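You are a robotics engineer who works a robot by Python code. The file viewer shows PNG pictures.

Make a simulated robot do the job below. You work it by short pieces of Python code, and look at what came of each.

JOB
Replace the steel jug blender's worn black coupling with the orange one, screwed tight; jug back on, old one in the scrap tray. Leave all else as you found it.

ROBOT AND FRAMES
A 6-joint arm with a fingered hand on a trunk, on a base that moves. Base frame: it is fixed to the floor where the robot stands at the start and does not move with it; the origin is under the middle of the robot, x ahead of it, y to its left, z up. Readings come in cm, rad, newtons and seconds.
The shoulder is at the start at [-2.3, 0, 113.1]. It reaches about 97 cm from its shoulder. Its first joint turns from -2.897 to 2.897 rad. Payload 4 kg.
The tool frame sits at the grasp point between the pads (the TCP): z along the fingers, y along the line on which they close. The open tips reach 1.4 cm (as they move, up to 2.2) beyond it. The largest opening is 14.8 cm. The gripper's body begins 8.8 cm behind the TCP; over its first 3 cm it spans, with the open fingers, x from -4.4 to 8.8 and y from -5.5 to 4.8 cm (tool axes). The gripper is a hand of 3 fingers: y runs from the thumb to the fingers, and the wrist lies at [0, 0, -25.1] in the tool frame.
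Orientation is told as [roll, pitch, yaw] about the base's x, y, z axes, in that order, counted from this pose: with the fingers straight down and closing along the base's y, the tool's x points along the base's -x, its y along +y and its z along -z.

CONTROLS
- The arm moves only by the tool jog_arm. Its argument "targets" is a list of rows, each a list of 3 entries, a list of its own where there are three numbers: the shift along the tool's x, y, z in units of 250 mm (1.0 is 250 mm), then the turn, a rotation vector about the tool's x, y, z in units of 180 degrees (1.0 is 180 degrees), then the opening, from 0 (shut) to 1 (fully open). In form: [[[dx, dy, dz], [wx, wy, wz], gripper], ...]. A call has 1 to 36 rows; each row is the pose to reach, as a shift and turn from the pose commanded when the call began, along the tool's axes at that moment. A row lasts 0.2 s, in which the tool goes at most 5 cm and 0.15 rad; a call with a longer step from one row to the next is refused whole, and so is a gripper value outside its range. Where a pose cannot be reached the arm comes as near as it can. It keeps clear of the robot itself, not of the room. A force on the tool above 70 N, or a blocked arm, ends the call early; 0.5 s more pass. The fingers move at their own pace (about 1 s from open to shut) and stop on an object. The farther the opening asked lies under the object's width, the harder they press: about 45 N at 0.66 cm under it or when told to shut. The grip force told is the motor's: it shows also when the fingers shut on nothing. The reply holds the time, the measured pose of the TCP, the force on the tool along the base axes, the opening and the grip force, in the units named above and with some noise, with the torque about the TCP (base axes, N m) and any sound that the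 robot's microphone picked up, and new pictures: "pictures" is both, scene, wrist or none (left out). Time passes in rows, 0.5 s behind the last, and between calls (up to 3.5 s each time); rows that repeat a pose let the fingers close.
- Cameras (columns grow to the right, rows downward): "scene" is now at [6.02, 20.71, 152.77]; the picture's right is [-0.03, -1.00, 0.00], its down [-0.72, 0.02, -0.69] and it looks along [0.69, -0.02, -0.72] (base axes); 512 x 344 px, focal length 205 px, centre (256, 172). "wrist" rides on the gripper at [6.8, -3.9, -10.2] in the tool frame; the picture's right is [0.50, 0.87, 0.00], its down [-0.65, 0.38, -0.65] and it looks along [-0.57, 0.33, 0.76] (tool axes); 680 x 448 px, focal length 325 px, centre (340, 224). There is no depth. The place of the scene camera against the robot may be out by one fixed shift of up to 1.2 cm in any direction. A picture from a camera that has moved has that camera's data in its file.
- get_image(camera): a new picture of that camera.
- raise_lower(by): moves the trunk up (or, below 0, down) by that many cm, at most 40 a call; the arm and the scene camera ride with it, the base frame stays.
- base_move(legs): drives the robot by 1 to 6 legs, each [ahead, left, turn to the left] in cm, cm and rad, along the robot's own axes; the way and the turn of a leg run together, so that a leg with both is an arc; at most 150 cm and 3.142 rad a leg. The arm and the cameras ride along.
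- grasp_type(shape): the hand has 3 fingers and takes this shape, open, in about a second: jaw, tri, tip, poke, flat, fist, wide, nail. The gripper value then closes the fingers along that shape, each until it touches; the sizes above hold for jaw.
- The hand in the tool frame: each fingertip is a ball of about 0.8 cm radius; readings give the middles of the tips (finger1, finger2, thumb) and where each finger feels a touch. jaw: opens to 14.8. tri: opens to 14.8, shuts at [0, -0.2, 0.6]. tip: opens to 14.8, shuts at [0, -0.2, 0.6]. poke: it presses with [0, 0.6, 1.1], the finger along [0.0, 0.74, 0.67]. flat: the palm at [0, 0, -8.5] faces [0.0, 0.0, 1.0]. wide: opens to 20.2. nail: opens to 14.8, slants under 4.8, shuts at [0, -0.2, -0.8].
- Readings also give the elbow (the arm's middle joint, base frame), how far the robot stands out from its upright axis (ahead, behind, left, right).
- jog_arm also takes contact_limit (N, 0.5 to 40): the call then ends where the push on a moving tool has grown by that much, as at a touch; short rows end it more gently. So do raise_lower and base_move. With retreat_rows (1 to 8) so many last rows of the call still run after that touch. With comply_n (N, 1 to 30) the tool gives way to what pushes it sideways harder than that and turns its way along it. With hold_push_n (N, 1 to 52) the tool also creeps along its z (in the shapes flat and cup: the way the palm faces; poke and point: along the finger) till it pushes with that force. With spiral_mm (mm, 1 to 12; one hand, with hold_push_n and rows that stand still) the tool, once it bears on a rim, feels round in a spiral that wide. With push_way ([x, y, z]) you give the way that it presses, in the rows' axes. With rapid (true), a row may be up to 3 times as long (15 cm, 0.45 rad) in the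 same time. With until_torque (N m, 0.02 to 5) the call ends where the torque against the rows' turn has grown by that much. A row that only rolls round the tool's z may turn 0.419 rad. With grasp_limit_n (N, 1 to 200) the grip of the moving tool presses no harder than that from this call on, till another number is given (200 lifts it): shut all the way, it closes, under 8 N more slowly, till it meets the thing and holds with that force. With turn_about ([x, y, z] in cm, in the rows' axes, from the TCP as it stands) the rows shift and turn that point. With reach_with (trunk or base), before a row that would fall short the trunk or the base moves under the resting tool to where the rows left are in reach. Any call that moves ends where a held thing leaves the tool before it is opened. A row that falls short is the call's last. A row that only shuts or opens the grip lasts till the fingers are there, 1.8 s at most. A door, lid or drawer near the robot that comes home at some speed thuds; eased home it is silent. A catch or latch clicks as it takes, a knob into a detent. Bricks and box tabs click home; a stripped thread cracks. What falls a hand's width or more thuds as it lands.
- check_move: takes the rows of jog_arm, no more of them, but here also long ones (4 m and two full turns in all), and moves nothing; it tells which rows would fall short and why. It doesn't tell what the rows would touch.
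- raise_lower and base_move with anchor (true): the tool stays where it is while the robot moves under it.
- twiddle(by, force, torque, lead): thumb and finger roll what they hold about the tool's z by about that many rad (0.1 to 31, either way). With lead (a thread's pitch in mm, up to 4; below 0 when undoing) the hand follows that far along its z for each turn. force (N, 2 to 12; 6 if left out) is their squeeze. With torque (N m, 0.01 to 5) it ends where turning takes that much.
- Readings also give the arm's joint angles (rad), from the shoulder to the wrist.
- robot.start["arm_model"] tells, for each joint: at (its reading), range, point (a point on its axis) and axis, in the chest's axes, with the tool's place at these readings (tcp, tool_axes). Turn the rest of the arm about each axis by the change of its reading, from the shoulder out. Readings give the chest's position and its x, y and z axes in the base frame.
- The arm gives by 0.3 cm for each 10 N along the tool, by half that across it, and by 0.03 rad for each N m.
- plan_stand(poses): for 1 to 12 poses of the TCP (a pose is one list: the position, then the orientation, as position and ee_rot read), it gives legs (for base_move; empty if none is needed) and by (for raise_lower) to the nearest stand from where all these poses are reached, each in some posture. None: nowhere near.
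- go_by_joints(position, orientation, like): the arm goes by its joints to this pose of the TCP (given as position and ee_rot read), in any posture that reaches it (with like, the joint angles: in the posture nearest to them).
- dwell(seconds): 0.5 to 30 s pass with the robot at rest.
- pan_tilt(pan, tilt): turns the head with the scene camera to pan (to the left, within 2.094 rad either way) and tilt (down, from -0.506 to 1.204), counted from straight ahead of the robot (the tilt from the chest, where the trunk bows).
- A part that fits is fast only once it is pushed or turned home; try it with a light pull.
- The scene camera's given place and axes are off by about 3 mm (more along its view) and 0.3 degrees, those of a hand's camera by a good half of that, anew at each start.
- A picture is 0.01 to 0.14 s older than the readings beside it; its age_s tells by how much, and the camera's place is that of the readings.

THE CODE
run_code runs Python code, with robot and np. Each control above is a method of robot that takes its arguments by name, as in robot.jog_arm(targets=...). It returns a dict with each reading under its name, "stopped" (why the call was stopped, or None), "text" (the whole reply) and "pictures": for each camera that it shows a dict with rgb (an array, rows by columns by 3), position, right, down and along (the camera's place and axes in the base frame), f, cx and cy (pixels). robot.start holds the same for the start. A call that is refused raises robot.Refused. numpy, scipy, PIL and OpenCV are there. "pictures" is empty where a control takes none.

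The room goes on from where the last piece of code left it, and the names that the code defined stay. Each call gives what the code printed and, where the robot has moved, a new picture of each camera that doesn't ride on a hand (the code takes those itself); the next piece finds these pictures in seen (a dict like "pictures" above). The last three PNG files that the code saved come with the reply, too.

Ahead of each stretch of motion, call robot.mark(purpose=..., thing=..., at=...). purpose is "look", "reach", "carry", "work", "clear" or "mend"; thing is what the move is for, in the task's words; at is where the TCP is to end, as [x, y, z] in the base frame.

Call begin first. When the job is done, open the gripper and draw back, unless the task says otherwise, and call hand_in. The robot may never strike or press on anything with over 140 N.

Request:
begin()

```text
The code runs in /workdir/runs/start0.
time: 0.0
position: [41.86, -31.77, 115.35]
ee_rot: [-0.002, 0.0, -0.001]
force: [-0.1, -0.5, 0.5]
wrist_torque: [-0.02, 0.0, 0.04]
finger_gap: 14.78
finger_force: 0.1
shape: jaw
fingertips: [[7.07, 4.17, 0.66], [-7.08, 4.04, 0.55], [0.01, -8.21, 0.54]]
joint angles: [0.668, 0.358, 0.0, 1.354, 0.082, 1.332, -2.255]
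elbow: [15.03, -10.36, 144.77]
trunk travel left (down, up): [-28.0, 3.7]
robot x, y, heading: [-0.19, 0.14, 0.003]
stands out: [50.2, 27.4, 33.7, 40.9]
chest position: [-5.28, 0.18, 113.33]
chest axes: [[0.9919, 0.0, -0.1267], [0.0, 1.0, 0.0], [0.1267, 0.0, 0.9919]]
head pan, tilt: [-0.031, 0.812]
at 0 s; pictures: scene
```

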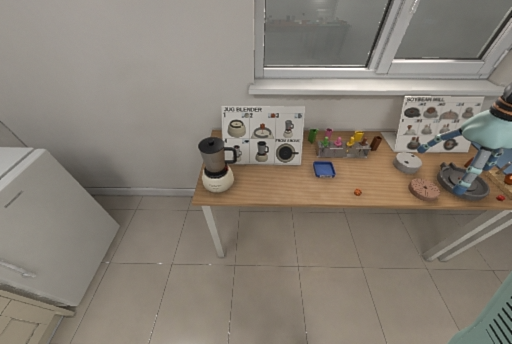

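```python
from PIL import Image
import json
print({k:(v if k not in('pictures',) else None) for k,v in robot.start.items()})
r=robot.get_image(camera='scene')
print(r.keys())
def save(p,name,box=None,s=1):
    im=Image.fromarray(p['rgb'])
    if box: im=im.crop(box)
    if s!=1: im=im.resize((int(im.width*s),int(im.height*s)),Image.LANCZOS)
    im.save(name)
p=r['pictures']['scene']
print({k:v for k,v in p.items() if k!='rgb'})
save(p,'a.png',(180,90,400,220),5)
w=robot.get_image(camera='wrist')['pictures']['wrist']
save(w,'w.png')
```

```text
{'stopped': None, 'text': 'time: 0.0\nposition: [41.86, -31.77, 115.35]\nee_rot: [-0.002, 0.0, -0.001]\nforce: [-0.1, -0.5, 0.5]\nwrist_torque: [-0.02, 0.0, 0.04]\nfinger_gap: 14.78\nfinger_force: 0.1\nshape: jaw\nfingertips: [[7.07, 4.17, 0.66], [-7.08, 4.04, 0.55], [0.01, -8.21, 0.54]]\njoint angles: [0.668, 0.358, 0.0, 1.354, 0.082, 1.332, -2.255]\nelbow: [15.03, -10.36, 144.77]\ntrunk travel left (down, up): [-28.0, 3.7]\nrobot x, y, heading: [-0.19, 0.14, 0.003]\nstands out: [50.2, 27.4, 33.7, 40.9]\nchest position: [-5.28, 0.18, 113.33]\nchest axes: [[0.9919, 0.0, -0.1267], [0.0, 1.0, 0.0], [0.1267, 0.0, 0.9919]]\nhead pan, tilt: [-0.031, 0.812]', 'time': 0.0, 'position': [41.86, -31.77, 115.35], 'ee_rot': [-0.002, 0.0, -0.001], 'force': [-0.1, -0.5, 0.5], 'wrist_torque': [-0.02, 0.0, 0.04], 'finger_gap': 14.78, 'finger_force': 0.1, 'shape': 'jaw', 'fingertips': [[7.07, 4.17, 0.66], [-7.08, 4.04, 0.55], [0.01, -8.21, 0.54]], 'joint angles': [0.668, 0.358, 0.0, 1.354, 0.082, 1.332, -2.255], 'elbow': [15.03, -10.36, 144.77], 'trunk travel left (down, up)': [-28.0, 3.7], 'robot x, y, heading': [-0.19, 0.14, 0.003], 'stands out': [50.2, 27.4, 33.7, 40.9], 'chest position': [-5.28, 0.18, 113.33], 'chest axes': [[0.9919, 0.0, -0.1267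], [0.0, 1.0, 0.0], [0.1267, 0.0, 0.9919]], 'head pan, tilt': [-0.031, 0.812], 'pictures': None, 'arm_model': {'at': [0.66776, 0.35709, 0.0, 1.35385, 0.08133, 1.33081, -2.25409], 'range': [[-2.86234, 2.86234], [-1.46608, 2.05949], [0.0, 0.0], [0.03491, 2.56563], [-2.86234, 2.86234], [-2.00713, 2.00713], [-3.00197, 3.00197]], 'point': [[3.0, 0.0, -16.75], [3.0, 0.0, 0.0], [6.08, -2.43, 10.52], [16.07, -10.31, 33.75], [25.09, -17.42, 35.97], [43.36, -31.83, 32.69], [44.25, -31.83, 25.74]], 'axis': [[0.0, 0.0, -1.0], [0.6193, 0.7852, 0.0], [0.0, 0.0, 0.0], [0.6193, 0.7852, 0.0], [0.7775, -0.6132, -0.1397], [0.6261, 0.7756, 0.0805], [0.1274, 0.0, -0.9918]], 'slides': [False, False, False, False, False, False, False], 'tcp': [46.55, -31.83, 7.82], 'tool_axes': [[-0.9918, -0.0001, -0.1274], [-0.0001, 1.0, 0.0], [0.1274, 0.0, -0.9918]]}}
dict_keys(['stopped', 'text', 'taken', 'pictures'])
{'position': array([  6.02,  20.71, 152.77]), 'right': array([-0.0323, -0.9995,  0.    ]), 'down': array([-0.7244,  0.0234, -0.6889]), 'along': array([ 0.6886, -0.0222, -0.7248]), 'f': 205.4, 'cx': 256.0, 'cy': 172.0, 'age_s': 0.04}
at 0 s; pictures: a.png, w.png
```

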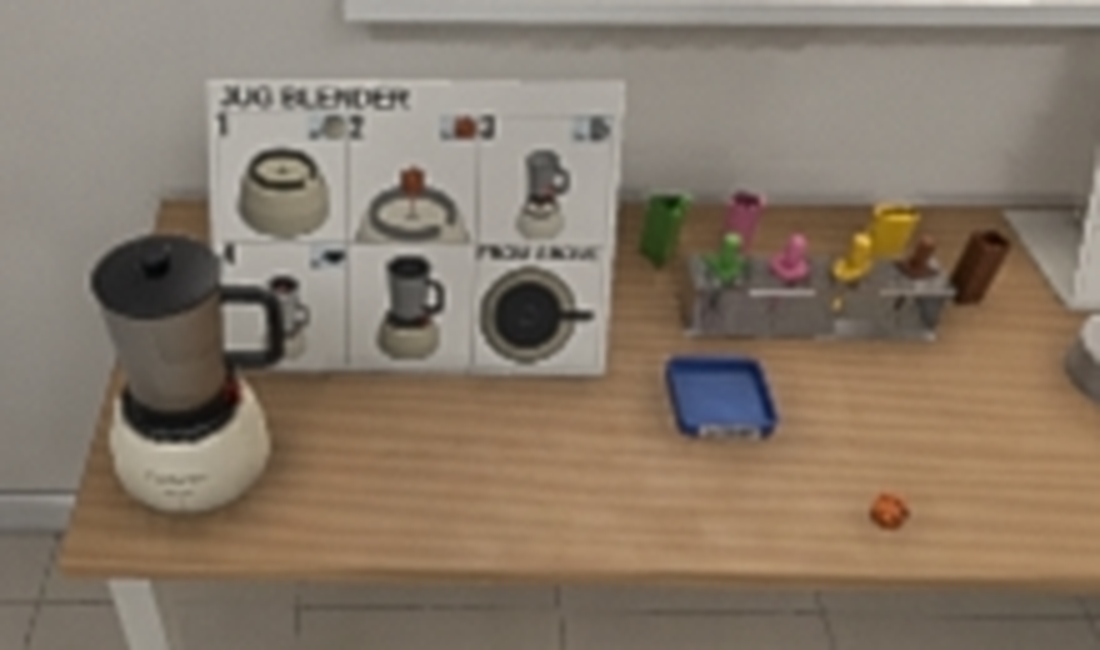

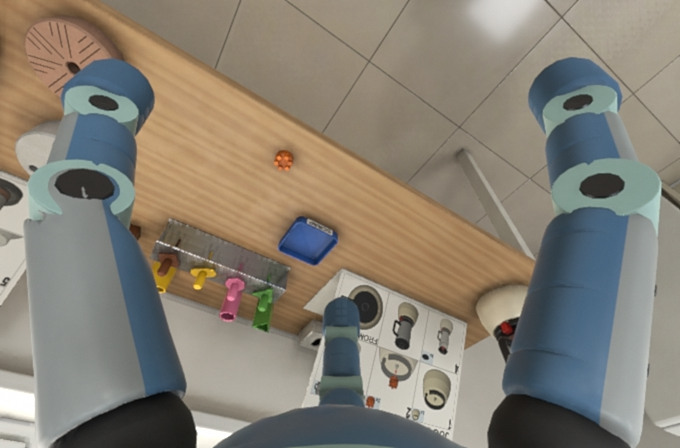

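```python
from scipy.spatial.transform import Rotation as R
def ray(p,u,v):
    d=np.array(p['along'])+np.array(p['right'])*(u-p['cx'])/p['f']+np.array(p['down'])*(v-p['cy'])/p['f']
    return np.array(p['position'],float),d/np.linalg.norm(d)
def onz(p,u,v,z):
    o,d=ray(p,u,v); return o+d*(z-o[2])/d[2]
def tri(*obs):
    A=np.zeros((3,3));b=np.zeros(3)
    for p,u,v in obs:
        o,d=ray(p,u,v);M=np.eye(3)-np.outer(d,d);A+=M;b+=M@o
    x=np.linalg.solve(A,b)
    return x,[round(float(np.linalg.norm(np.cross(x-ray(p,u,v)[0],ray(p,u,v)[1]))),2) for p,u,v in obs]
def proj(p,x):
    d=np.array(x)-np.array(p['position']);z=d@p['along']
    return np.array([p['cx']+p['f']*(d@p['right'])/z,p['cy']+p['f']*(d@p['down'])/z])
np.set_printoptions(precision=2,suppress=True)
p0,w0=p,w
print({k:v for k,v in w.items() if k!='rgb'})
print('orange',tri((p,357.7,192.2),(w,284,160)))
print('tray',tri((p,324,169.5),(w,308.5,240.5)))
save(w,'w1.png',(250,130,560,448),3.2)
save(p,'a.png',(185,120,265,210),12)
save(p,'b.png',(370,70,512,230),7)
```

```text
{'position': array([ 35.1 , -35.7 , 125.51]), 'right': array([-0.5 ,  0.87, -0.  ]), 'down': array([0.65, 0.38, 0.66]), 'along': array([ 0.57,  0.33, -0.76]), 'f': 325.0, 'cx': 340.0, 'cy': 224.0, 'age_s': 0.035}
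orange (array([ 65.08, -29.82,  74.99]), [0.03, 0.03])
tray (array([ 80.21, -17.47,  75.35]), [0.01, 0.01])
at 0 s; pictures: w1.png, a.png, b.png
```

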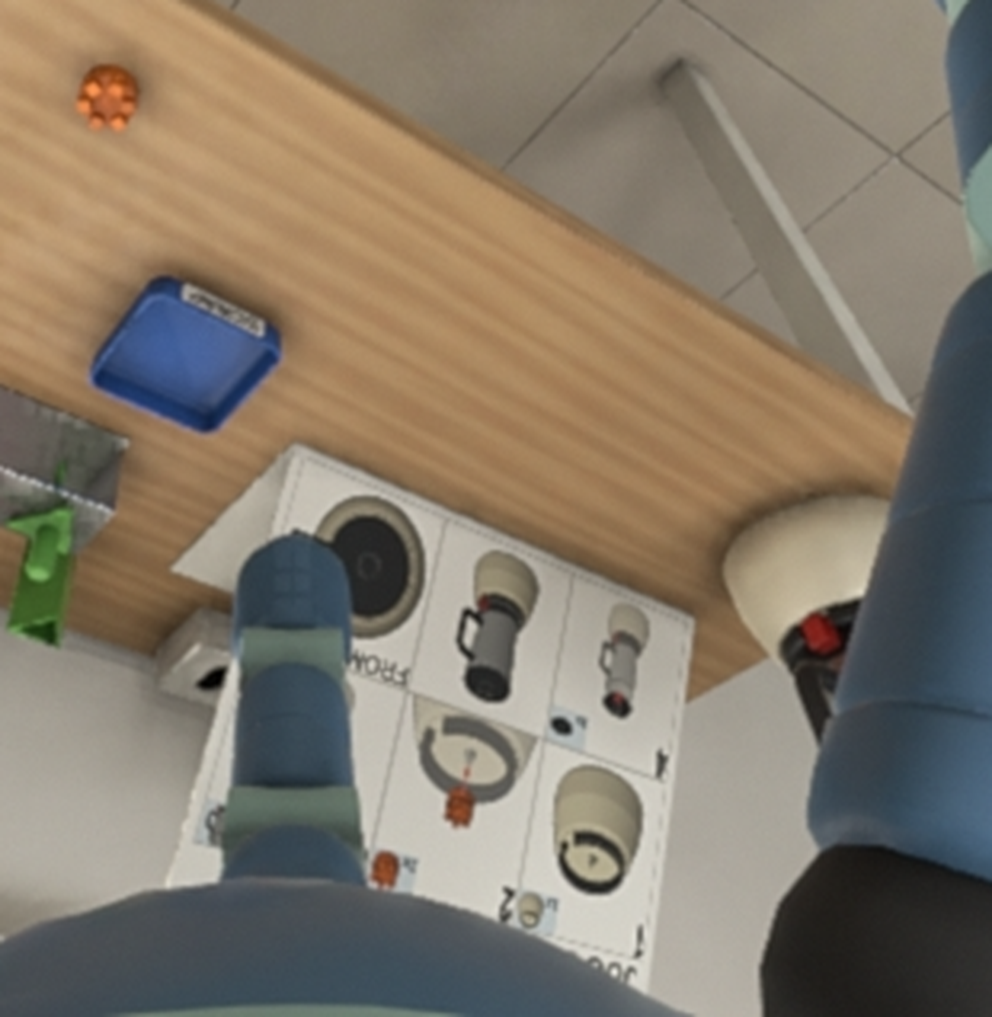

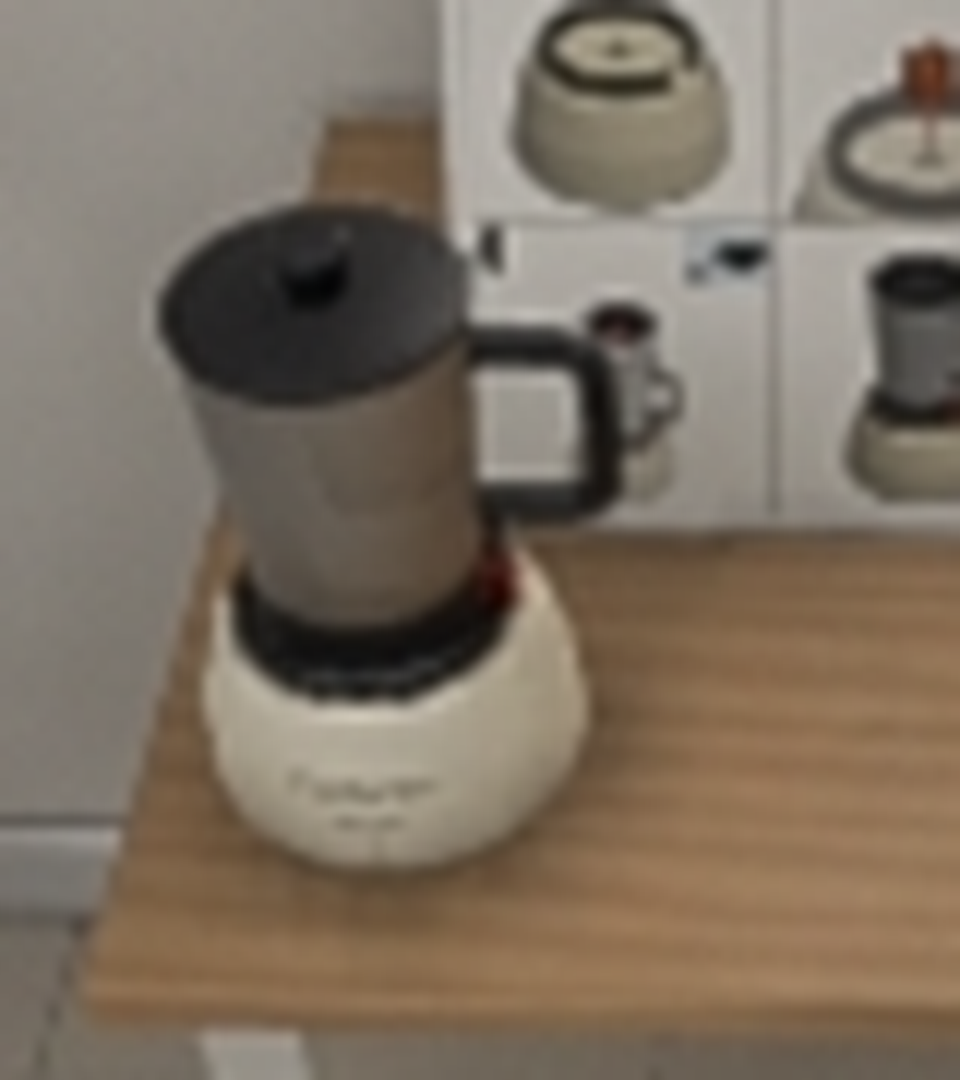

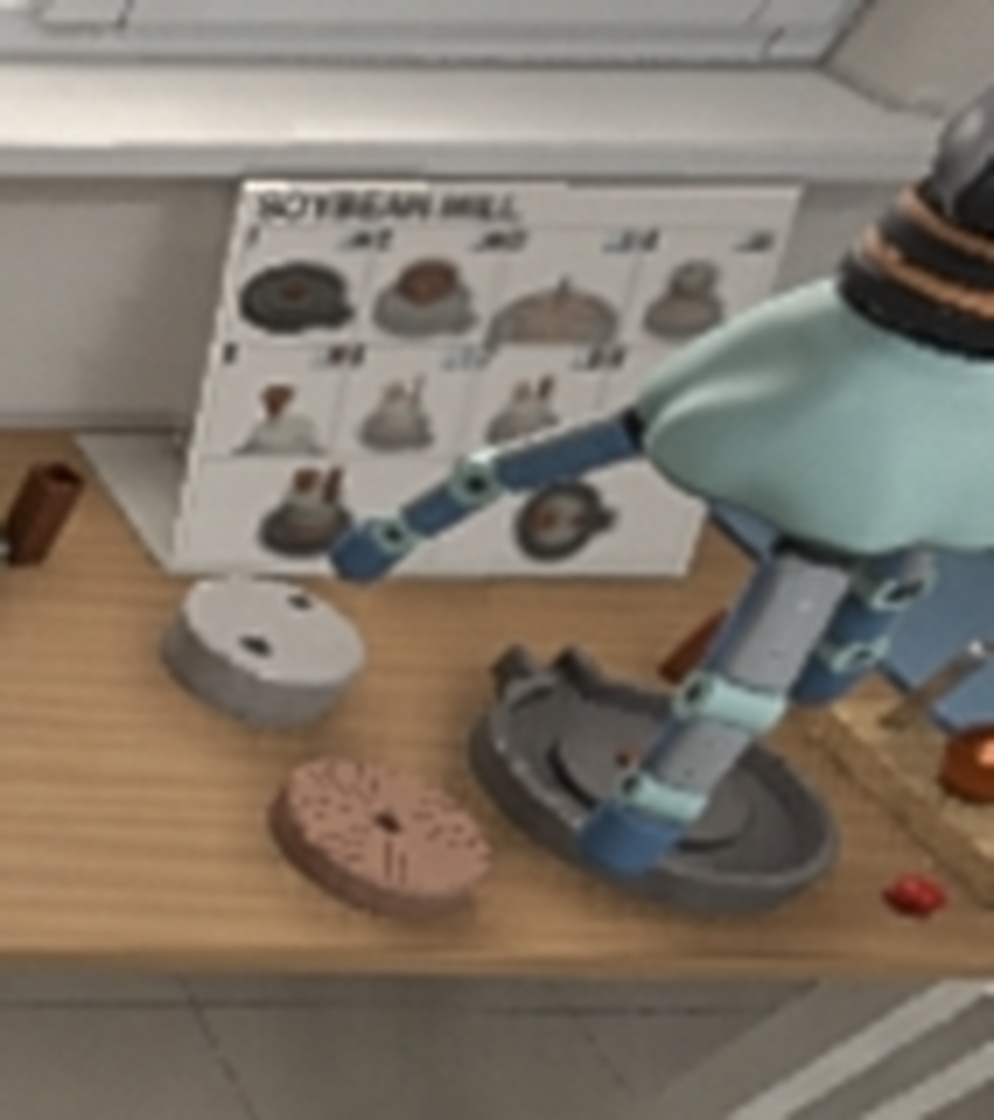

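```python
for n,(u,v) in dict(edgeL=(192.5,203.2),edgeR=(400,206),backL=(212,130),cardBL=(230,164.7),cardBR=(301,165),basefront=(216.5,192.5),baseR=(234,179),baseL=(202,178)).items():
    print(n,onz(p,u,v,74))
print('red',tri((p,226.1,168.3),(w,250+820/3.2,130+634/3.2)))
print('cardBR',tri((p,301,165),(w,250+297/3.2,130+446/3.2)))
for z in (98,100,102,104,106): print(z,'lid',onz(p,211.3,145.4,z),onz(p,198.3,146,z),onz(p,224,143.5,z), 'handle',onz(p,235,150,z-3))
# average several scene frames
def avg(cam,n=8):
    ps=[robot.get_image(camera=cam)['pictures'][cam] for _ in range(n)]
    q=dict(ps[-1]); q['rgb']=np.mean([a['rgb'].astype(float) for a in ps],0).round().astype(np.uint8); return q
pa=avg('scene',12); save(pa,'a.png',(215,100,310,170),11)
wa=avg('wrist',8)
im=Image.fromarray(wa['rgb']).crop((300,260,540,448)).rotate(180).resize((1200,940),Image.LANCZOS); im.save('w1.png')
```

```text
edgeL [61.91 48.28 74.  ]
edgeR [ 57.3  -46.81  74.  ]
backL [119.82  45.95  74.  ]
cardBL [86.83 32.35 74.  ]
cardBR [85.34 -6.47 74.  ]
basefront [67.81 37.82 74.  ]
baseR [76.27 29.73 74.  ]
baseL [77.49 46.22 74.  ]
red (array([74.94, 32.68, 83.47]), [0.15, 0.15])
cardBR (array([84.76, -6.22, 74.84]), [0.19, 0.19])
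98 lid [74.05 37.28 98.  ] [73.83 42.67 98.  ] [75.15 32.05 98.  ] handle [74.3  27.59 95.  ]
100 lid [ 71.56  36.67 100.  ] [ 71.35  41.87 100.  ] [ 72.62  31.64 100.  ] handle [71.94 27.35 97.  ]
102 lid [ 69.08  36.07 102.  ] [ 68.88  41.06 102.  ] [ 70.1   31.22 102.  ] handle [69.58 27.11 99.  ]
104 lid [ 66.6   35.46 104.  ] [ 66.4   40.26 104.  ] [ 67.57  30.81 104.  ] handle [ 67.21  26.87 101.  ]
106 lid [ 64.11  34.86 106.  ] [ 63.92  39.46 106.  ] [ 65.05  30.39 106.  ] handle [ 64.85  26.63 103.  ]
at 0 s; pictures: a.png, w1.png
```

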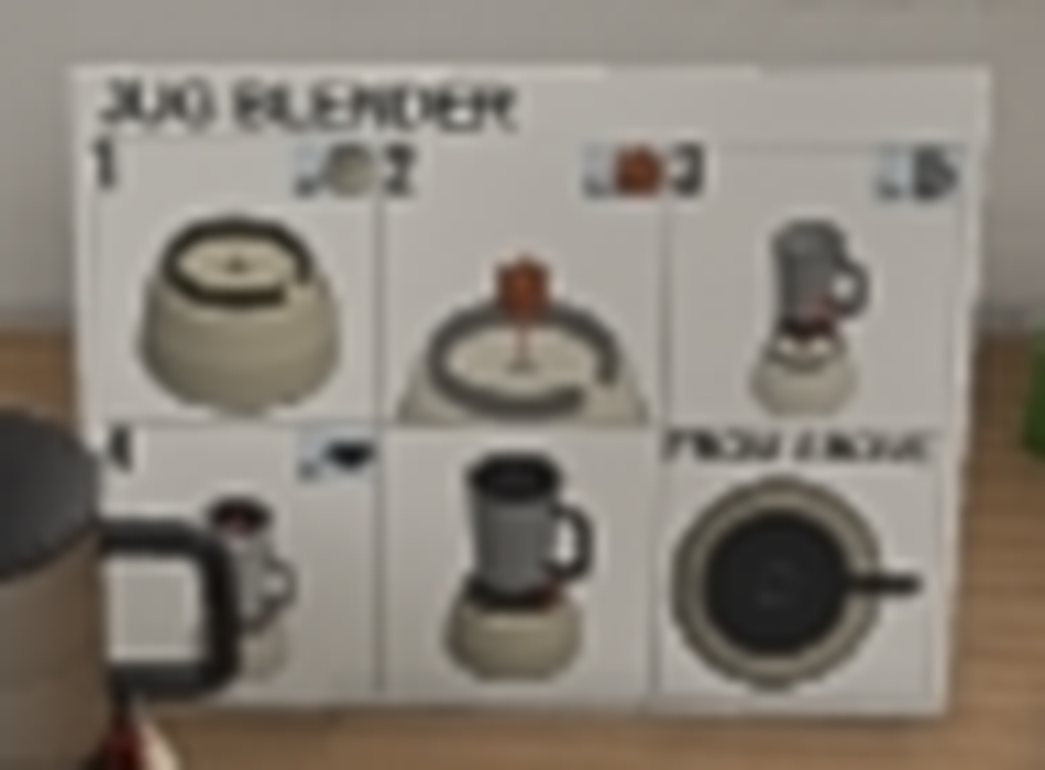

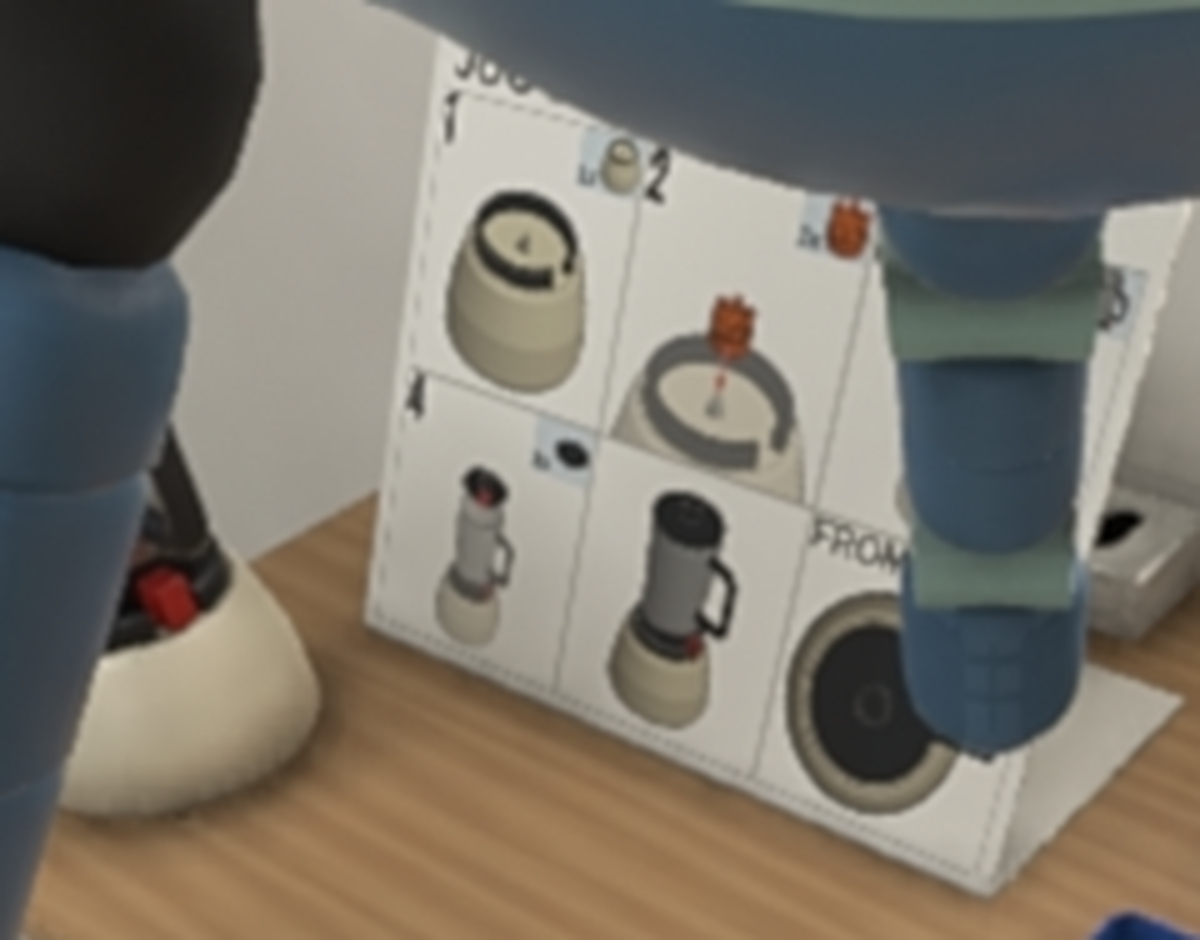

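```python
poses=[[75.5,37.7,95,0,0,1.05],[75.5,37.7,106,0,0,1.05],[75.5,37.7,83,0,0,0],[70,15,86,0,0,1.05],[80,-17.5,77,0,0,0],[65,-30,75,0,0,0]]
try:
    r=robot.plan_stand(poses=poses); print(r['text'])
except Exception as e:
    print(e)
    r=robot.plan_stand(poses=[[a[:3],a[3:]] for a in poses]); print(r['text'])
save(pa,'a.png',(0,0,512,344),2)
```

```text
legs: [[37.5, 0.0, 0.0]]
by: 0.0
at 0 s; pictures: scene, a.png
```

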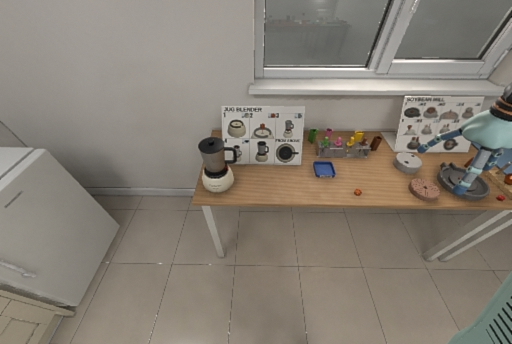

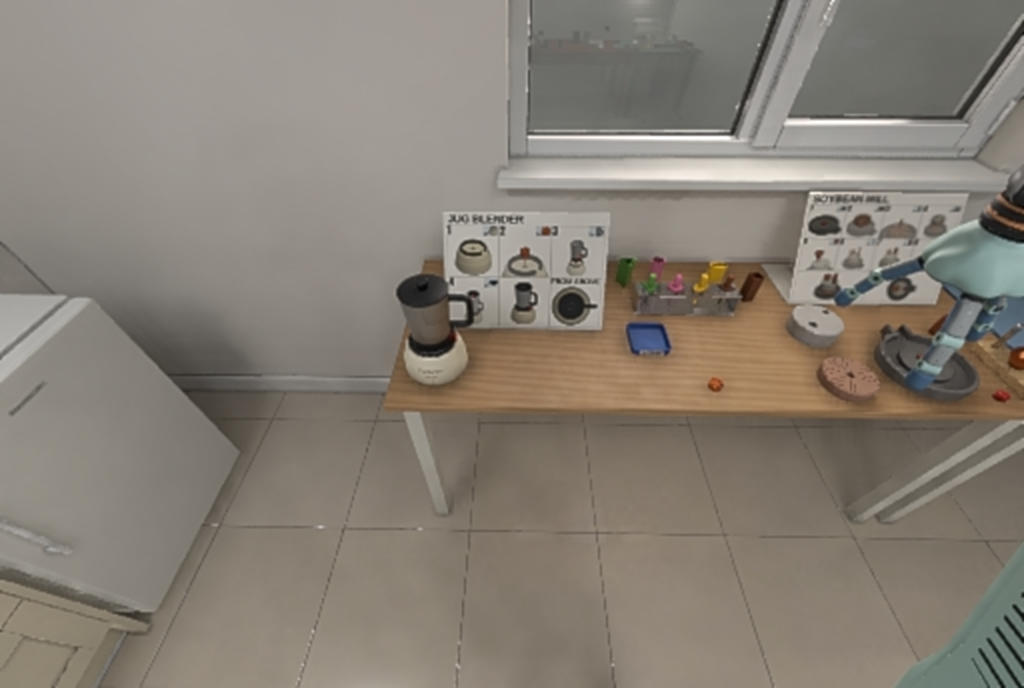

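```python
from scipy.optimize import least_squares
AM=robot.start['arm_model']
R0=np.array([[-1,0,0],[0,1,0],[0,0,-1.]])
def rot(e): return R.from_euler('xyz',e).as_matrix()@R0
def fk(q):
    M=np.eye(3);t=np.zeros(3)
    for i in range(7):
        a=np.array(AM['axis'][i]);n=np.linalg.norm(a)
        if n==0: continue
        Ri=R.from_rotvec(a/n*(q[i]-AM['at'][i])).as_matrix();pt=np.array(AM['point'][i])
        t=t+M@(pt-Ri@pt);M=M@Ri
    return M@np.array(AM['tcp'])+t, M@np.array(AM['tool_axes']).T
idx=[0,1,3,4,5,6]
def ik(pos,e,cp,CA,q0):
    CA=np.array(CA).T
    def f(x):
        q=np.zeros(7);q[idx]=x;t,M=fk(q)
        return np.r_[CA@t+cp-pos,30*R.from_matrix((CA@M).T@rot(e)).as_rotvec()]
    lo=np.array(AM['range'])[idx,0];hi=np.array(AM['range'])[idx,1]
    s=least_squares(f,np.clip(np.array(q0)[idx],lo+1e-3,hi-1e-3),bounds=(lo,hi))
    return s.x,np.linalg.norm(s.fun)
S=robot.start
for dx,dy in((26,5),(30,5),(33,5)):
    print(dx,dy)
    for a in poses:
        j1=-np.arctan2(a[1]-dy,a[0]-dx)
        print(a,*ik(np.array(a[:3]),a[3:],np.array(S['chest position'])+[dx,dy,0],S['chest axes'],[j1,.6,0,1,0,1.3,-j1-a[5]-1.57]))
```

```text
26 5
[75.5, 37.7, 95, 0, 0, 1.05] [-0.57  0.72  1.32 -0.08  1.   -2.01] 3.5336690455222117e-12
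[75.5, 37.7, 106, 0, 0, 1.05] [-0.59  0.6   1.2  -0.07  1.24 -2.02] 1.4433315983083652e-14
[75.5, 37.7, 83, 0, 0, 0] [-0.56  0.91  1.33 -0.09  0.8  -0.95] 3.23960166546778e-14
[70, 15, 86, 0, 0, 1.05] [-0.21  0.57  1.93 -0.05  0.52 -2.37] 3.3953185082599193e-14
[80, -17.5, 77, 0, 0, 0] [ 0.38  1.    1.31  0.07  0.71 -2.  ] 2.2299790713075385e-14
[65, -30, 75, 0, 0, 0] [ 0.69  0.95  1.6   0.17  0.51 -2.4 ] 2.4934327605860666e-14
30 5
[75.5, 37.7, 95, 0, 0, 1.05] [-0.61  0.64  1.48 -0.09  0.92 -1.96] 1.6070066666999366e-14
[75.5, 37.7, 106, 0, 0, 1.05] [-0.62  0.51  1.37 -0.08  1.16 -1.97] 1.3169517050478301e-13
[75.5, 37.7, 83, 0, 0, 0] [-0.6   0.84  1.49 -0.11  0.71 -0.9 ] 5.0808429179639335e-14
[70, 15, 86, 0, 0, 1.05] [-0.23  0.51  2.07 -0.07  0.44 -2.33] 8.715138163157482e-14
[80, -17.5, 77, 0, 0, 0] [ 0.4   0.93  1.49  0.09  0.6  -2.04] 8.259405692841051e-14
[65, -30, 75, 0, 0, 0] [ 0.74  0.91  1.72  0.2   0.43 -2.49] 1.4538508784927317e-14
33 5
[75.5, 37.7, 95, 0, 0, 1.05] [-0.64  0.58  1.59 -0.1   0.87 -1.92] 3.133383979538579e-14
[75.5, 37.7, 106, 0, 0, 1.05] [-0.66  0.44  1.48 -0.09  1.11 -1.93] 9.302527553585888e-15
[75.5, 37.7, 83, 0, 0, 0] [-0.63  0.79  1.6  -0.12  0.65 -0.85] 1.0670287064083915e-13
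[70, 15, 86, 0, 0, 1.05] [-0.25  0.47  2.17 -0.08  0.38 -2.3 ] 1.6851321392155215e-14
[80, -17.5, 77, 0, 0, 0] [ 0.42  0.88  1.61  0.1   0.53 -2.08] 7.101134127369062e-12
[65, -30, 75, 0, 0, 0] [ 0.78  0.88  1.8   0.24  0.38 -2.57] 1.8993997695693104e-11
at 0 s; pictures: none, as the robot has not moved
```

```python
robot.mark(purpose='reach',thing='jug of the steel jug blender',at=[68.9,-26.8,115.4])
r=robot.base_move(legs=[[27,5,0]]); print(r['text']); last=r
p1=avg('scene',8); w1=avg('wrist',4)
print({k:v for k,v in p1.items() if k!='rgb'})
c=proj(p1,[75.5,37.7,86]);print(c)
save(p1,'a.png',(int(c[0])-50,int(c[1])-55,int(c[0])+60,int(c[1])+50),10); save(w1,'w.png',s=1.5)
```

```text
time: 2.2
position: [68.65, -26.83, 115.26]
ee_rot: [-0.002, 0.0, -0.001]
force: [-0.1, 0.2, -0.6]
wrist_torque: [0.01, 0.0, -0.01]
finger_gap: 14.78
finger_force: 0.1
shape: jaw
fingertips: [[7.07, 4.17, 0.66], [-7.08, 4.04, 0.55], [0.01, -8.21, 0.54]]
joint angles: [0.668, 0.358, 0.0, 1.354, 0.082, 1.332, -2.253]
elbow: [41.62, -5.27, 145.01]
trunk travel left (down, up): [-28.0, 3.7]
robot x, y, heading: [26.69, 4.64, -0.004]
stands out: [50.3, 27.4, 33.7, 40.9]
chest position: [21.59, 4.92, 113.42]
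chest axes: [[0.9919, 0.0, -0.1273], [0.0, 1.0, -0.0001], [0.1273, 0.0001, 0.9919]]
head pan, tilt: [-0.031, 0.812]
{'position': array([ 32.8 ,  25.68, 152.77]), 'right': array([-0.03, -1.  ,  0.  ]), 'down': array([-0.72,  0.02, -0.69]), 'along': array([ 0.69, -0.02, -0.73]), 'f': 205.4, 'cx': 256.0, 'cy': 172.0, 'age_s': 0.054}
[220.51 212.5 ]
at 2 s; pictures: scene, a.png, w.png
```

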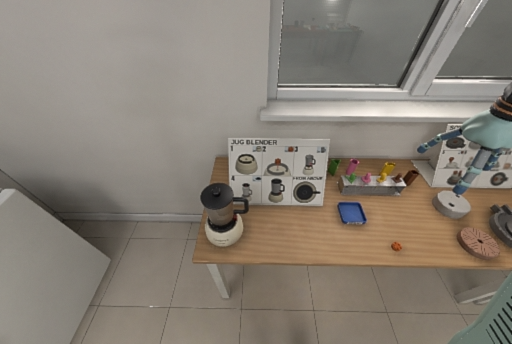

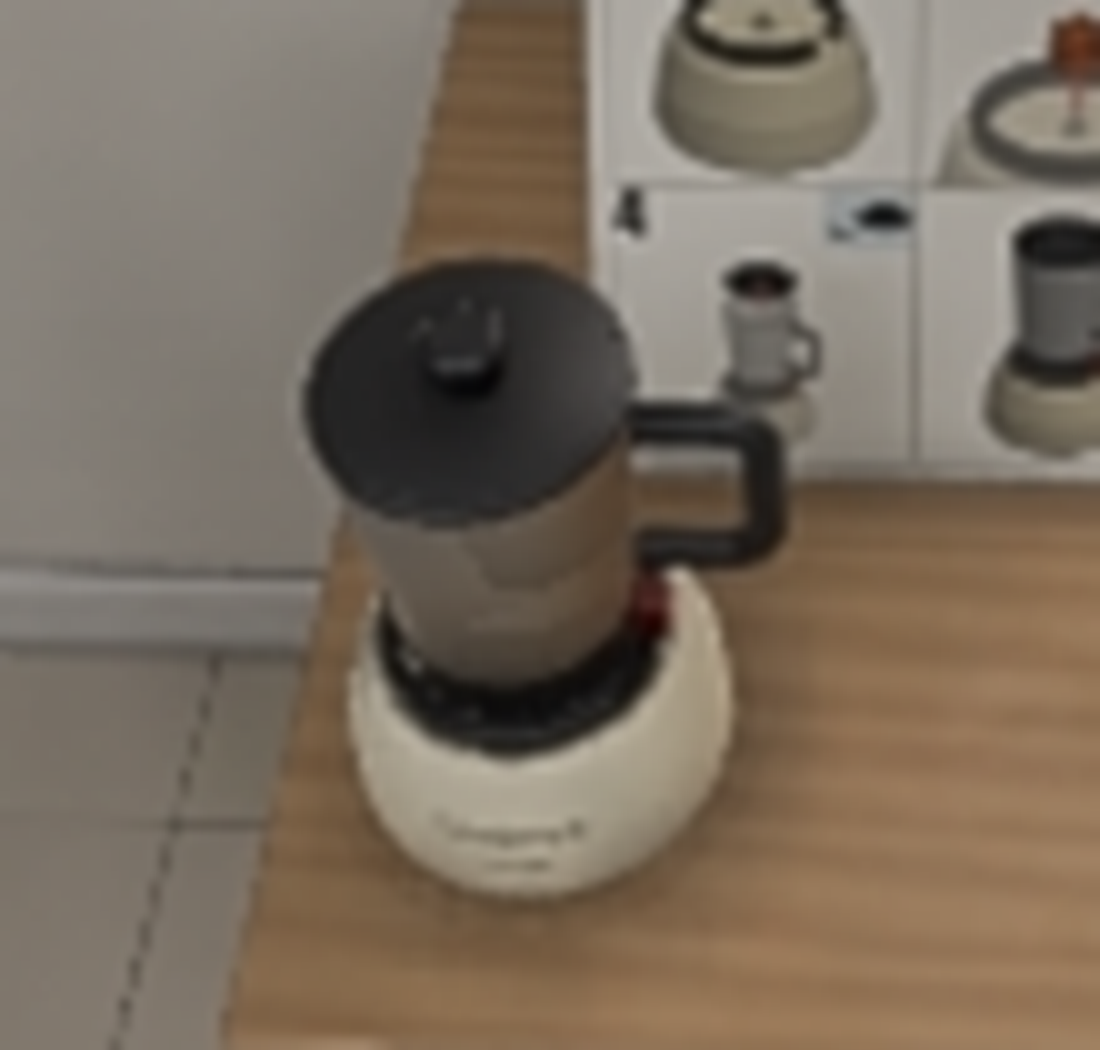

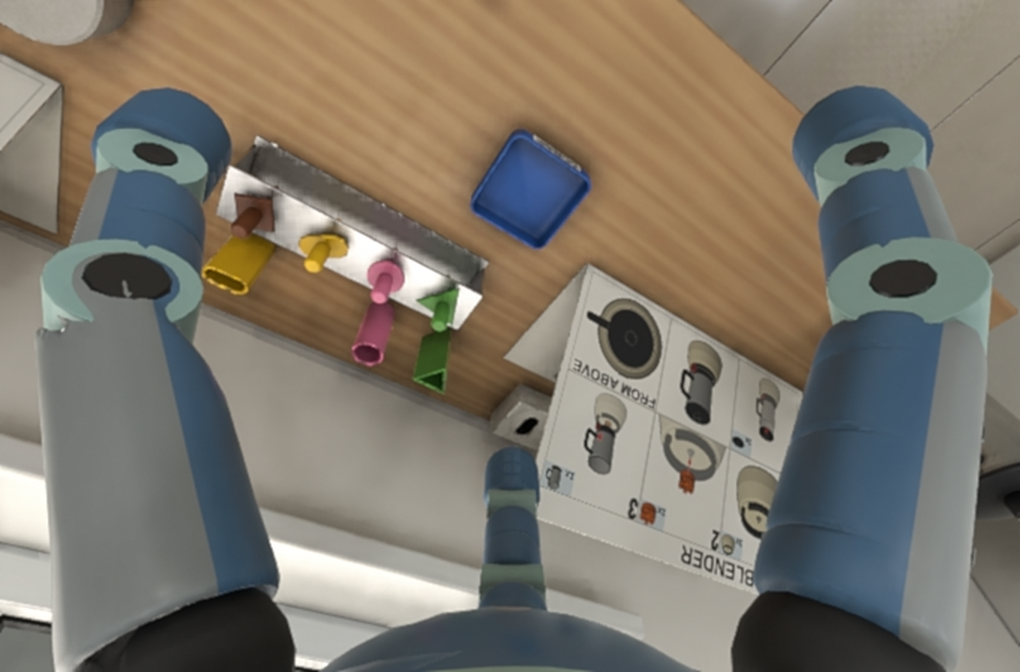

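```python
def c1(x,y): return (170+x/10,157+y/10)
def c0(x,y): return (185+x/12,120+y/12)
print('lid',tri((pa,*c0(315,303)),(p1,*c1(470,390))))
print('handle top corner',tri((pa,*c0(595,355)),(p1,*c1(760,435))))
print('handle bot corner',tri((pa,*c0(595,495)),(p1,*c1(755,540))))
print('red',tri((pa,*c0(493,580)),(p1,*c1(650,603))))
print('cardBR',tri((w0,250+297/3.2,130+446/3.2),(w1,588/1.5,265/1.5)))
print('cardTR',tri((p1,330.5,139.5),(w1,537/1.5,519/1.5)))
print('tray',tri((w0,308.5,240.5),(w1,531/1.5,189/1.5),(p1,352,213)))
from scipy.spatial.transform import Slerp
state={'g':1.0}
def pose(): return np.array(last['position'],float),rot(last['ee_rot'])
def rows_for(wps,vmax=4.0,wmax=0.13,g=None,ease=True):
    """wps: list of (pos, euler); smooth path from the present pose"""
    P0,M0=pose()
    P=[P0]+[np.array(a[0],float) for a in wps]; Ms=[M0]+[rot(a[1]) for a in wps]
    seg=[max(np.linalg.norm(P[i+1]-P[i])/vmax,np.linalg.norm(R.from_matrix(Ms[i].T@Ms[i+1]).as_rotvec())/wmax,1e-3) for i in range(len(wps))]
    T=np.r_[0,np.cumsum(seg)];L=T[-1]
    n=max(1,int(np.ceil(L+(2 if ease and L>1.5 else 0))))
    v=np.ones(n)
    if ease and n>=4: v[[0,-1]]=1/3; v[[1,-2]]=2/3
    s=np.cumsum(v)/v.sum()*L
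    sl=Slerp(T,R.from_matrix(np.array(Ms)))
    g0=state['g']; g1=g0 if g is None else g
    rows=[]
    for k,t in enumerate(np.clip(s,0,L)):
        x=np.array([np.interp(t,T,np.array(P)[:,i]) for i in range(3)])
        rows.append([list(M0.T@(x-P0)/25),list(R.from_matrix(M0.T@sl(t).as_matrix()).as_rotvec()/np.pi),float(g0+(g1-g0)*(k+1)/n)])
    return rows
def brief(r):
    keep=('time','position','ee_rot','force','wrist_torque','finger_gap','finger_force','fingertips','joint angles')
    skip=('elbow','trunk travel','robot x','stands out','chest','head pan','shape')
    print('\n'.join(l for l in r['text'].split('\n') if not l.startswith(skip)),'\nstopped:',r['stopped'])
def jog(rows,**kw):
    global last
    r=robot.jog_arm(targets=rows,**kw); last=r; state['g']=rows[-1][2]; brief(r); return r
def go(wps,vmax=4.0,wmax=0.13,g=None,ease=True,hold=0,**kw):
    rows=rows_for(wps,vmax,wmax,g,ease); rows+= [rows[-1]]*hold
    return jog(rows,**kw)
print(robot.check_move(targets=rows_for([([73.5,24,111],[0,0,1.0])]))['text'])
```

```text
lid (array([74.34, 37.32, 97.85]), [0.04, 0.04])
handle top corner (array([73.79, 27.72, 95.67]), [0.02, 0.02])
handle bot corner (array([74.4 , 28.23, 88.26]), [0.05, 0.05])
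red (array([74.8 , 32.54, 83.41]), [0.14, 0.14])
cardBR (array([85.39, -6.03, 74.46]), [0.1, 0.1])
cardTR (array([ 98.51,  -6.58, 101.65]), [0.06, 0.06])
tray (array([ 80.04, -17.63,  75.63]), [0.1, 0.08, 0.04])
every row is in reach
fingertips at the last pose, as now bent (base frame): [[66.1, 20.2, 110.6], [73.8, 32.1, 110.6], [80.3, 19.5, 110.6]]
at 2 s; pictures: scene
```

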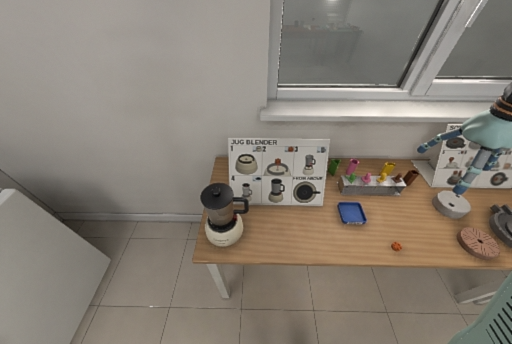

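```python
robot.mark(purpose='reach',thing='jug of the steel jug blender',at=[73.8,27,109])
r=go([([73.8,27,109],[0,0,1.0])],vmax=4.6)
w2=avg('wrist',4); save(w2,'w.png',s=2)
```

```text
time: 5.6
position: [73.69, 26.79, 109.3]
ee_rot: [-0.001, 0.002, 1.0]
force: [0.8, 0.6, 0.5]
wrist_torque: [-0.01, 0.01, -0.03]
finger_gap: 14.78
finger_force: 0.0
fingertips: [[7.07, 4.17, 0.66], [-7.08, 4.04, 0.55], [0.01, -8.21, 0.54]]
joint angles: [-0.443, 0.37, 0.0, 1.491, -0.061, 1.169, -2.107]
joints allow a turn about the tool's z of: [5.061, -0.873] 
stopped: None
at 6 s; pictures: scene, w.png
```

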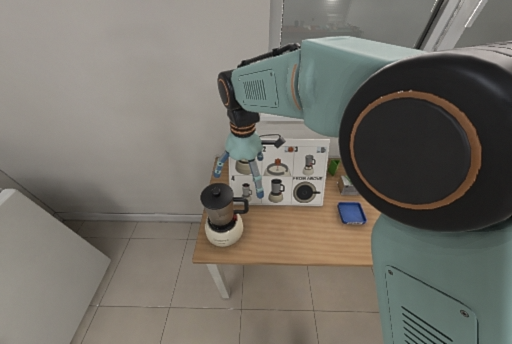

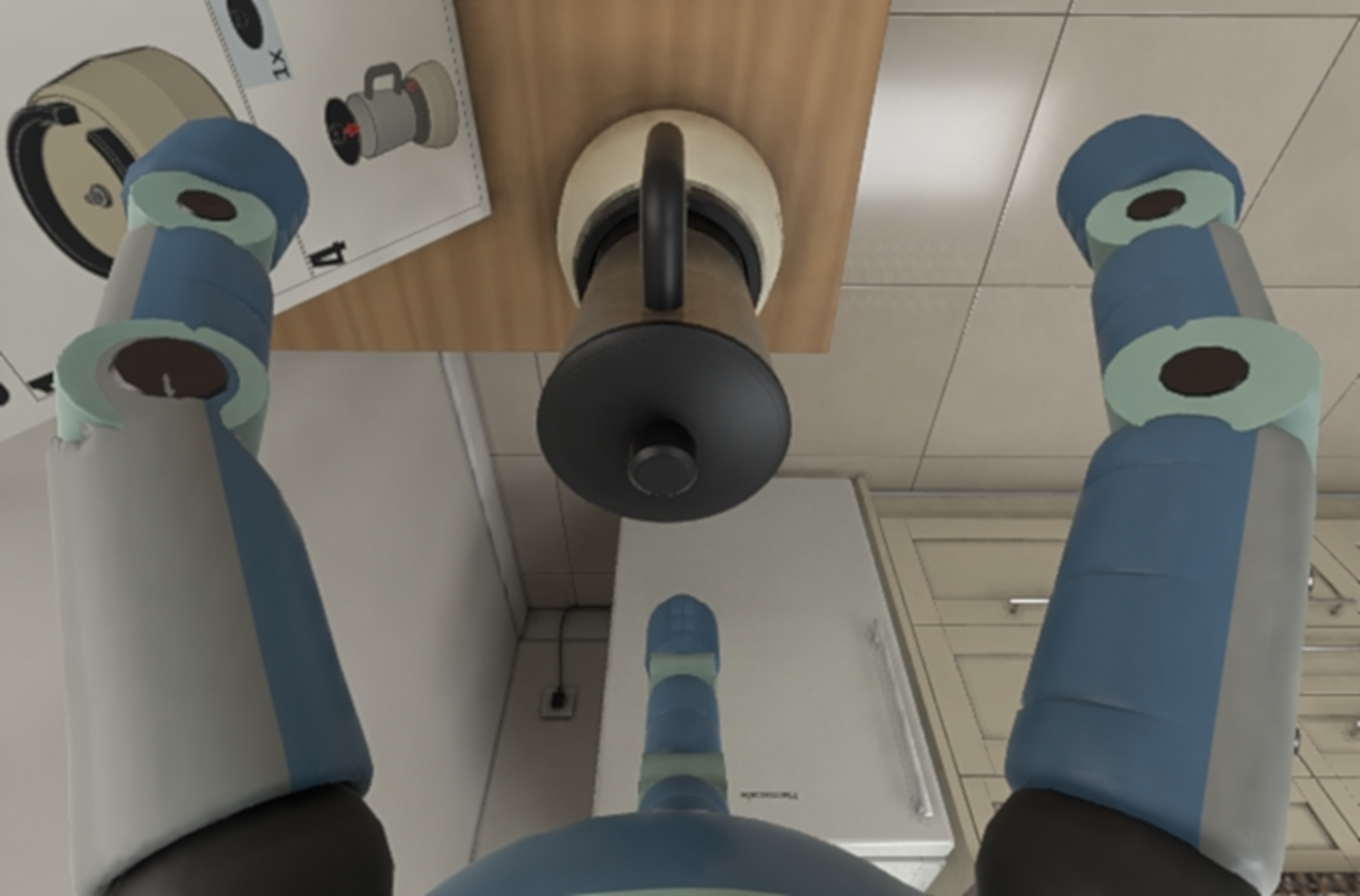

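```python
from PIL import ImageDraw
import cv2
def fitcircle(obs,x0,fixz=None):
    def f(x):
        z=x[2] if fixz is None else fixz
        out=[]
        for p,pts in obs:
            for u,v in pts:
                q=onz(p,u,v,z); out.append((np.hypot(q[0]-x[0],q[1]-x[1])-x[3])*p['f']/np.linalg.norm(q-p['position']))
        return out
    s=least_squares(f,x0); 
    if fixz is not None: s.x[2]=fixz
    return s.x,np.sqrt(np.mean(s.fun**2))
def overlay(p,circs,name,box=None,s=3,pts=()):
    box=box or (0,0,p['rgb'].shape[1],p['rgb'].shape[0])
    im=Image.fromarray(p['rgb']).crop(box); im=im.resize((int(im.width*s),int(im.height*s)),Image.LANCZOS); d=ImageDraw.Draw(im)
    for (x,y,z,rr) in circs:
        for a in np.linspace(0,2*np.pi,60):
            u,v=(proj(p,[x+rr*np.cos(a),y+rr*np.sin(a),z])-box[:2])*s; d.ellipse([u-1,v-1,u+1,v+1],fill=(0,255,0))
    for q in pts:
        u,v=(proj(p,q)-box[:2])*s; d.line([u-6,v,u+6,v],fill=(255,0,255)); d.line([u,v-6,u,v+6],fill=(255,0,255))
    im.save(name)
lidw=[(a/2,b/2) for a,b in [(537,424),(791,424),(664,521),(664,323),(570,488),(757,489),(575,352),(755,354)]]
lid1=[c1(*a) for a in [(305,400),(635,385),(490,260),(445,525),(360,305),(585,475),(345,480),(595,297)]]
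lid0=[c0(*a) for a in [(160,315),(470,295),(335,203),(295,405)]]
print(fitcircle([(w2,lidw),(p1,lid1),(pa,lid0)],[74.3,37.3,98,5]))
print('knob top',tri((w2,663/2,467/2),(p1,*c1(458,335)),(pa,*c0(312,250))))
for z in (97,97.5,98): print(fitcircle([(w2,lidw)],[74.3,37.3,98,5],z))
save(w2,'w.png',(250,40,420,280),5)
```

```text
(array([74.89, 37.3 , 97.5 ,  5.54]), np.float64(0.36611387912816523))
knob top (array([74.99, 37.32, 99.73]), [0.13, 0.22, 0.09])
(array([74.93, 37.7 , 97.  ,  5.67]), np.float64(0.32866267484729167))
(array([74.89, 37.29, 97.5 ,  5.55]), np.float64(0.32866267478459543))
(array([74.86, 36.88, 98.  ,  5.42]), np.float64(0.3286626747974657))
at 6 s; pictures: w.png
```

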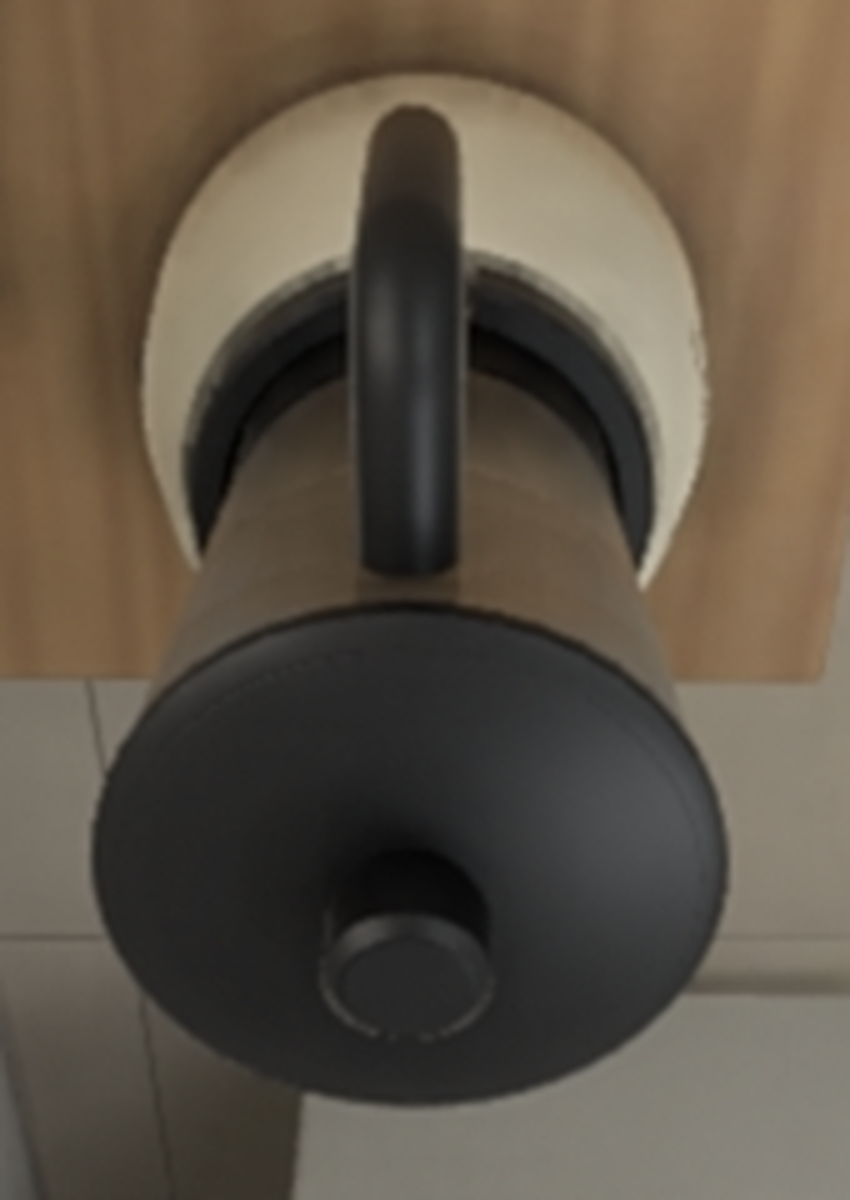

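```python
P,M=pose()
def toolray(p,u,v,P,M):
    o,d=ray(p,u,v); return M.T@(o-P),M.T@d
def infinger(p,u,v,e,off,P,M):
    o,d=toolray(p,u,v,P,M); e=np.array(e,float);e/=np.linalg.norm(e); n=np.cross([0,0,1],e)
    if n@o<0:n=-n
    t=(off-n@o)/(n@d); x=o+t*d; return np.array([x@e,x[2]])
for off in (0.7,0.9):
    print(off,[infinger(w2,u/2,v/2,[7.07,4.17,0],off,P,M) for u,v in [(1157,204),(1205,371)]],[infinger(w2,u/2,v/2,[0,-1,0],off,P,M) for u,v in [(208,204),(170,367)]])
print('inner edge',[infinger(w2,u/2,v/2,[7.07,4.17,0],0,P,M) for u,v in [(1150,115),(1058,190),(1092,300),(1105,400),(1087,480),(1015,715),(1005,770),(977,880)]])
# jug body outline
for u,v in [(250+680/5,40+715/5),(250+142/5,40+715/5),(250+640/5,40+575/5),(250+200/5,40+575/5)]:
    o,d=ray(w2,u,v); a=np.array([74.89,37.3])-o[:2]; t=a@d[:2]/(d[:2]@d[:2]); q=o+t*d; print(q,np.hypot(q[0]-74.89,q[1]-37.3))
print('handle',onz(w2,250+410/5,40+560/5,95.7),onz(w2,250+408/5,40+290/5,95.7))
```

```text
0.7 [array([ 7.82, -1.43]), array([ 6.67, -4.61])] [array([ 7.76, -1.49]), array([ 6.61, -4.54])]
0.9 [array([ 7.68, -1.72]), array([ 6.58, -4.8 ])] [array([ 7.63, -1.78]), array([ 6.52, -4.73])]
inner edge [array([9.49, 2.21]), array([7.55, 1.23]), array([ 6.68, -1.94]), array([ 5.98, -3.84]), array([ 5.3 , -4.91]), array([ 3.62, -7.27]), array([ 3.36, -7.72]), array([ 2.84, -8.51])]
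[69.82 36.26 94.01] 5.174474653769763
[79.75 35.4  94.58] 5.215711646701717
[70.07 36.38 88.42] 4.910246948750741
[79.38 35.67 88.9 ] 4.773131931516742
handle [74.58 31.89 95.7 ] [74.34 27.54 95.7 ]
at 6 s; pictures: none, as the robot has not moved
```

```python
robot.mark(purpose='reach',thing='jug of the steel jug blender',at=[74.9,37.3,95.2])
r=go([([74.7,35,105.5],[0,0,1.0]),([74.9,37.3,102.5],[0,0,1.0])],vmax=3.5)
w3=avg('wrist',4); overlay(w3,[(74.89,37.3,97.5,5.54)],'w.png',s=2,pts=[[74.95,37.3,99.75]])
```

```text
time: 7.2
position: [74.91, 37.45, 102.44]
ee_rot: [-0.001, 0.002, 0.998]
force: [0.9, -0.1, 0.0]
wrist_torque: [-0.04, 0.0, 0.01]
finger_gap: 14.78
finger_force: 0.0
fingertips: [[7.07, 4.17, 0.66], [-7.08, 4.04, 0.55], [0.01, -8.21, 0.54]]
joint angles: [-0.592, 0.604, 0.0, 1.306, -0.08, 1.129, -1.948]
joints allow a turn about the tool's z of: [4.887, -1.047] 
stopped: None
at 7 s; pictures: scene, w.png
```

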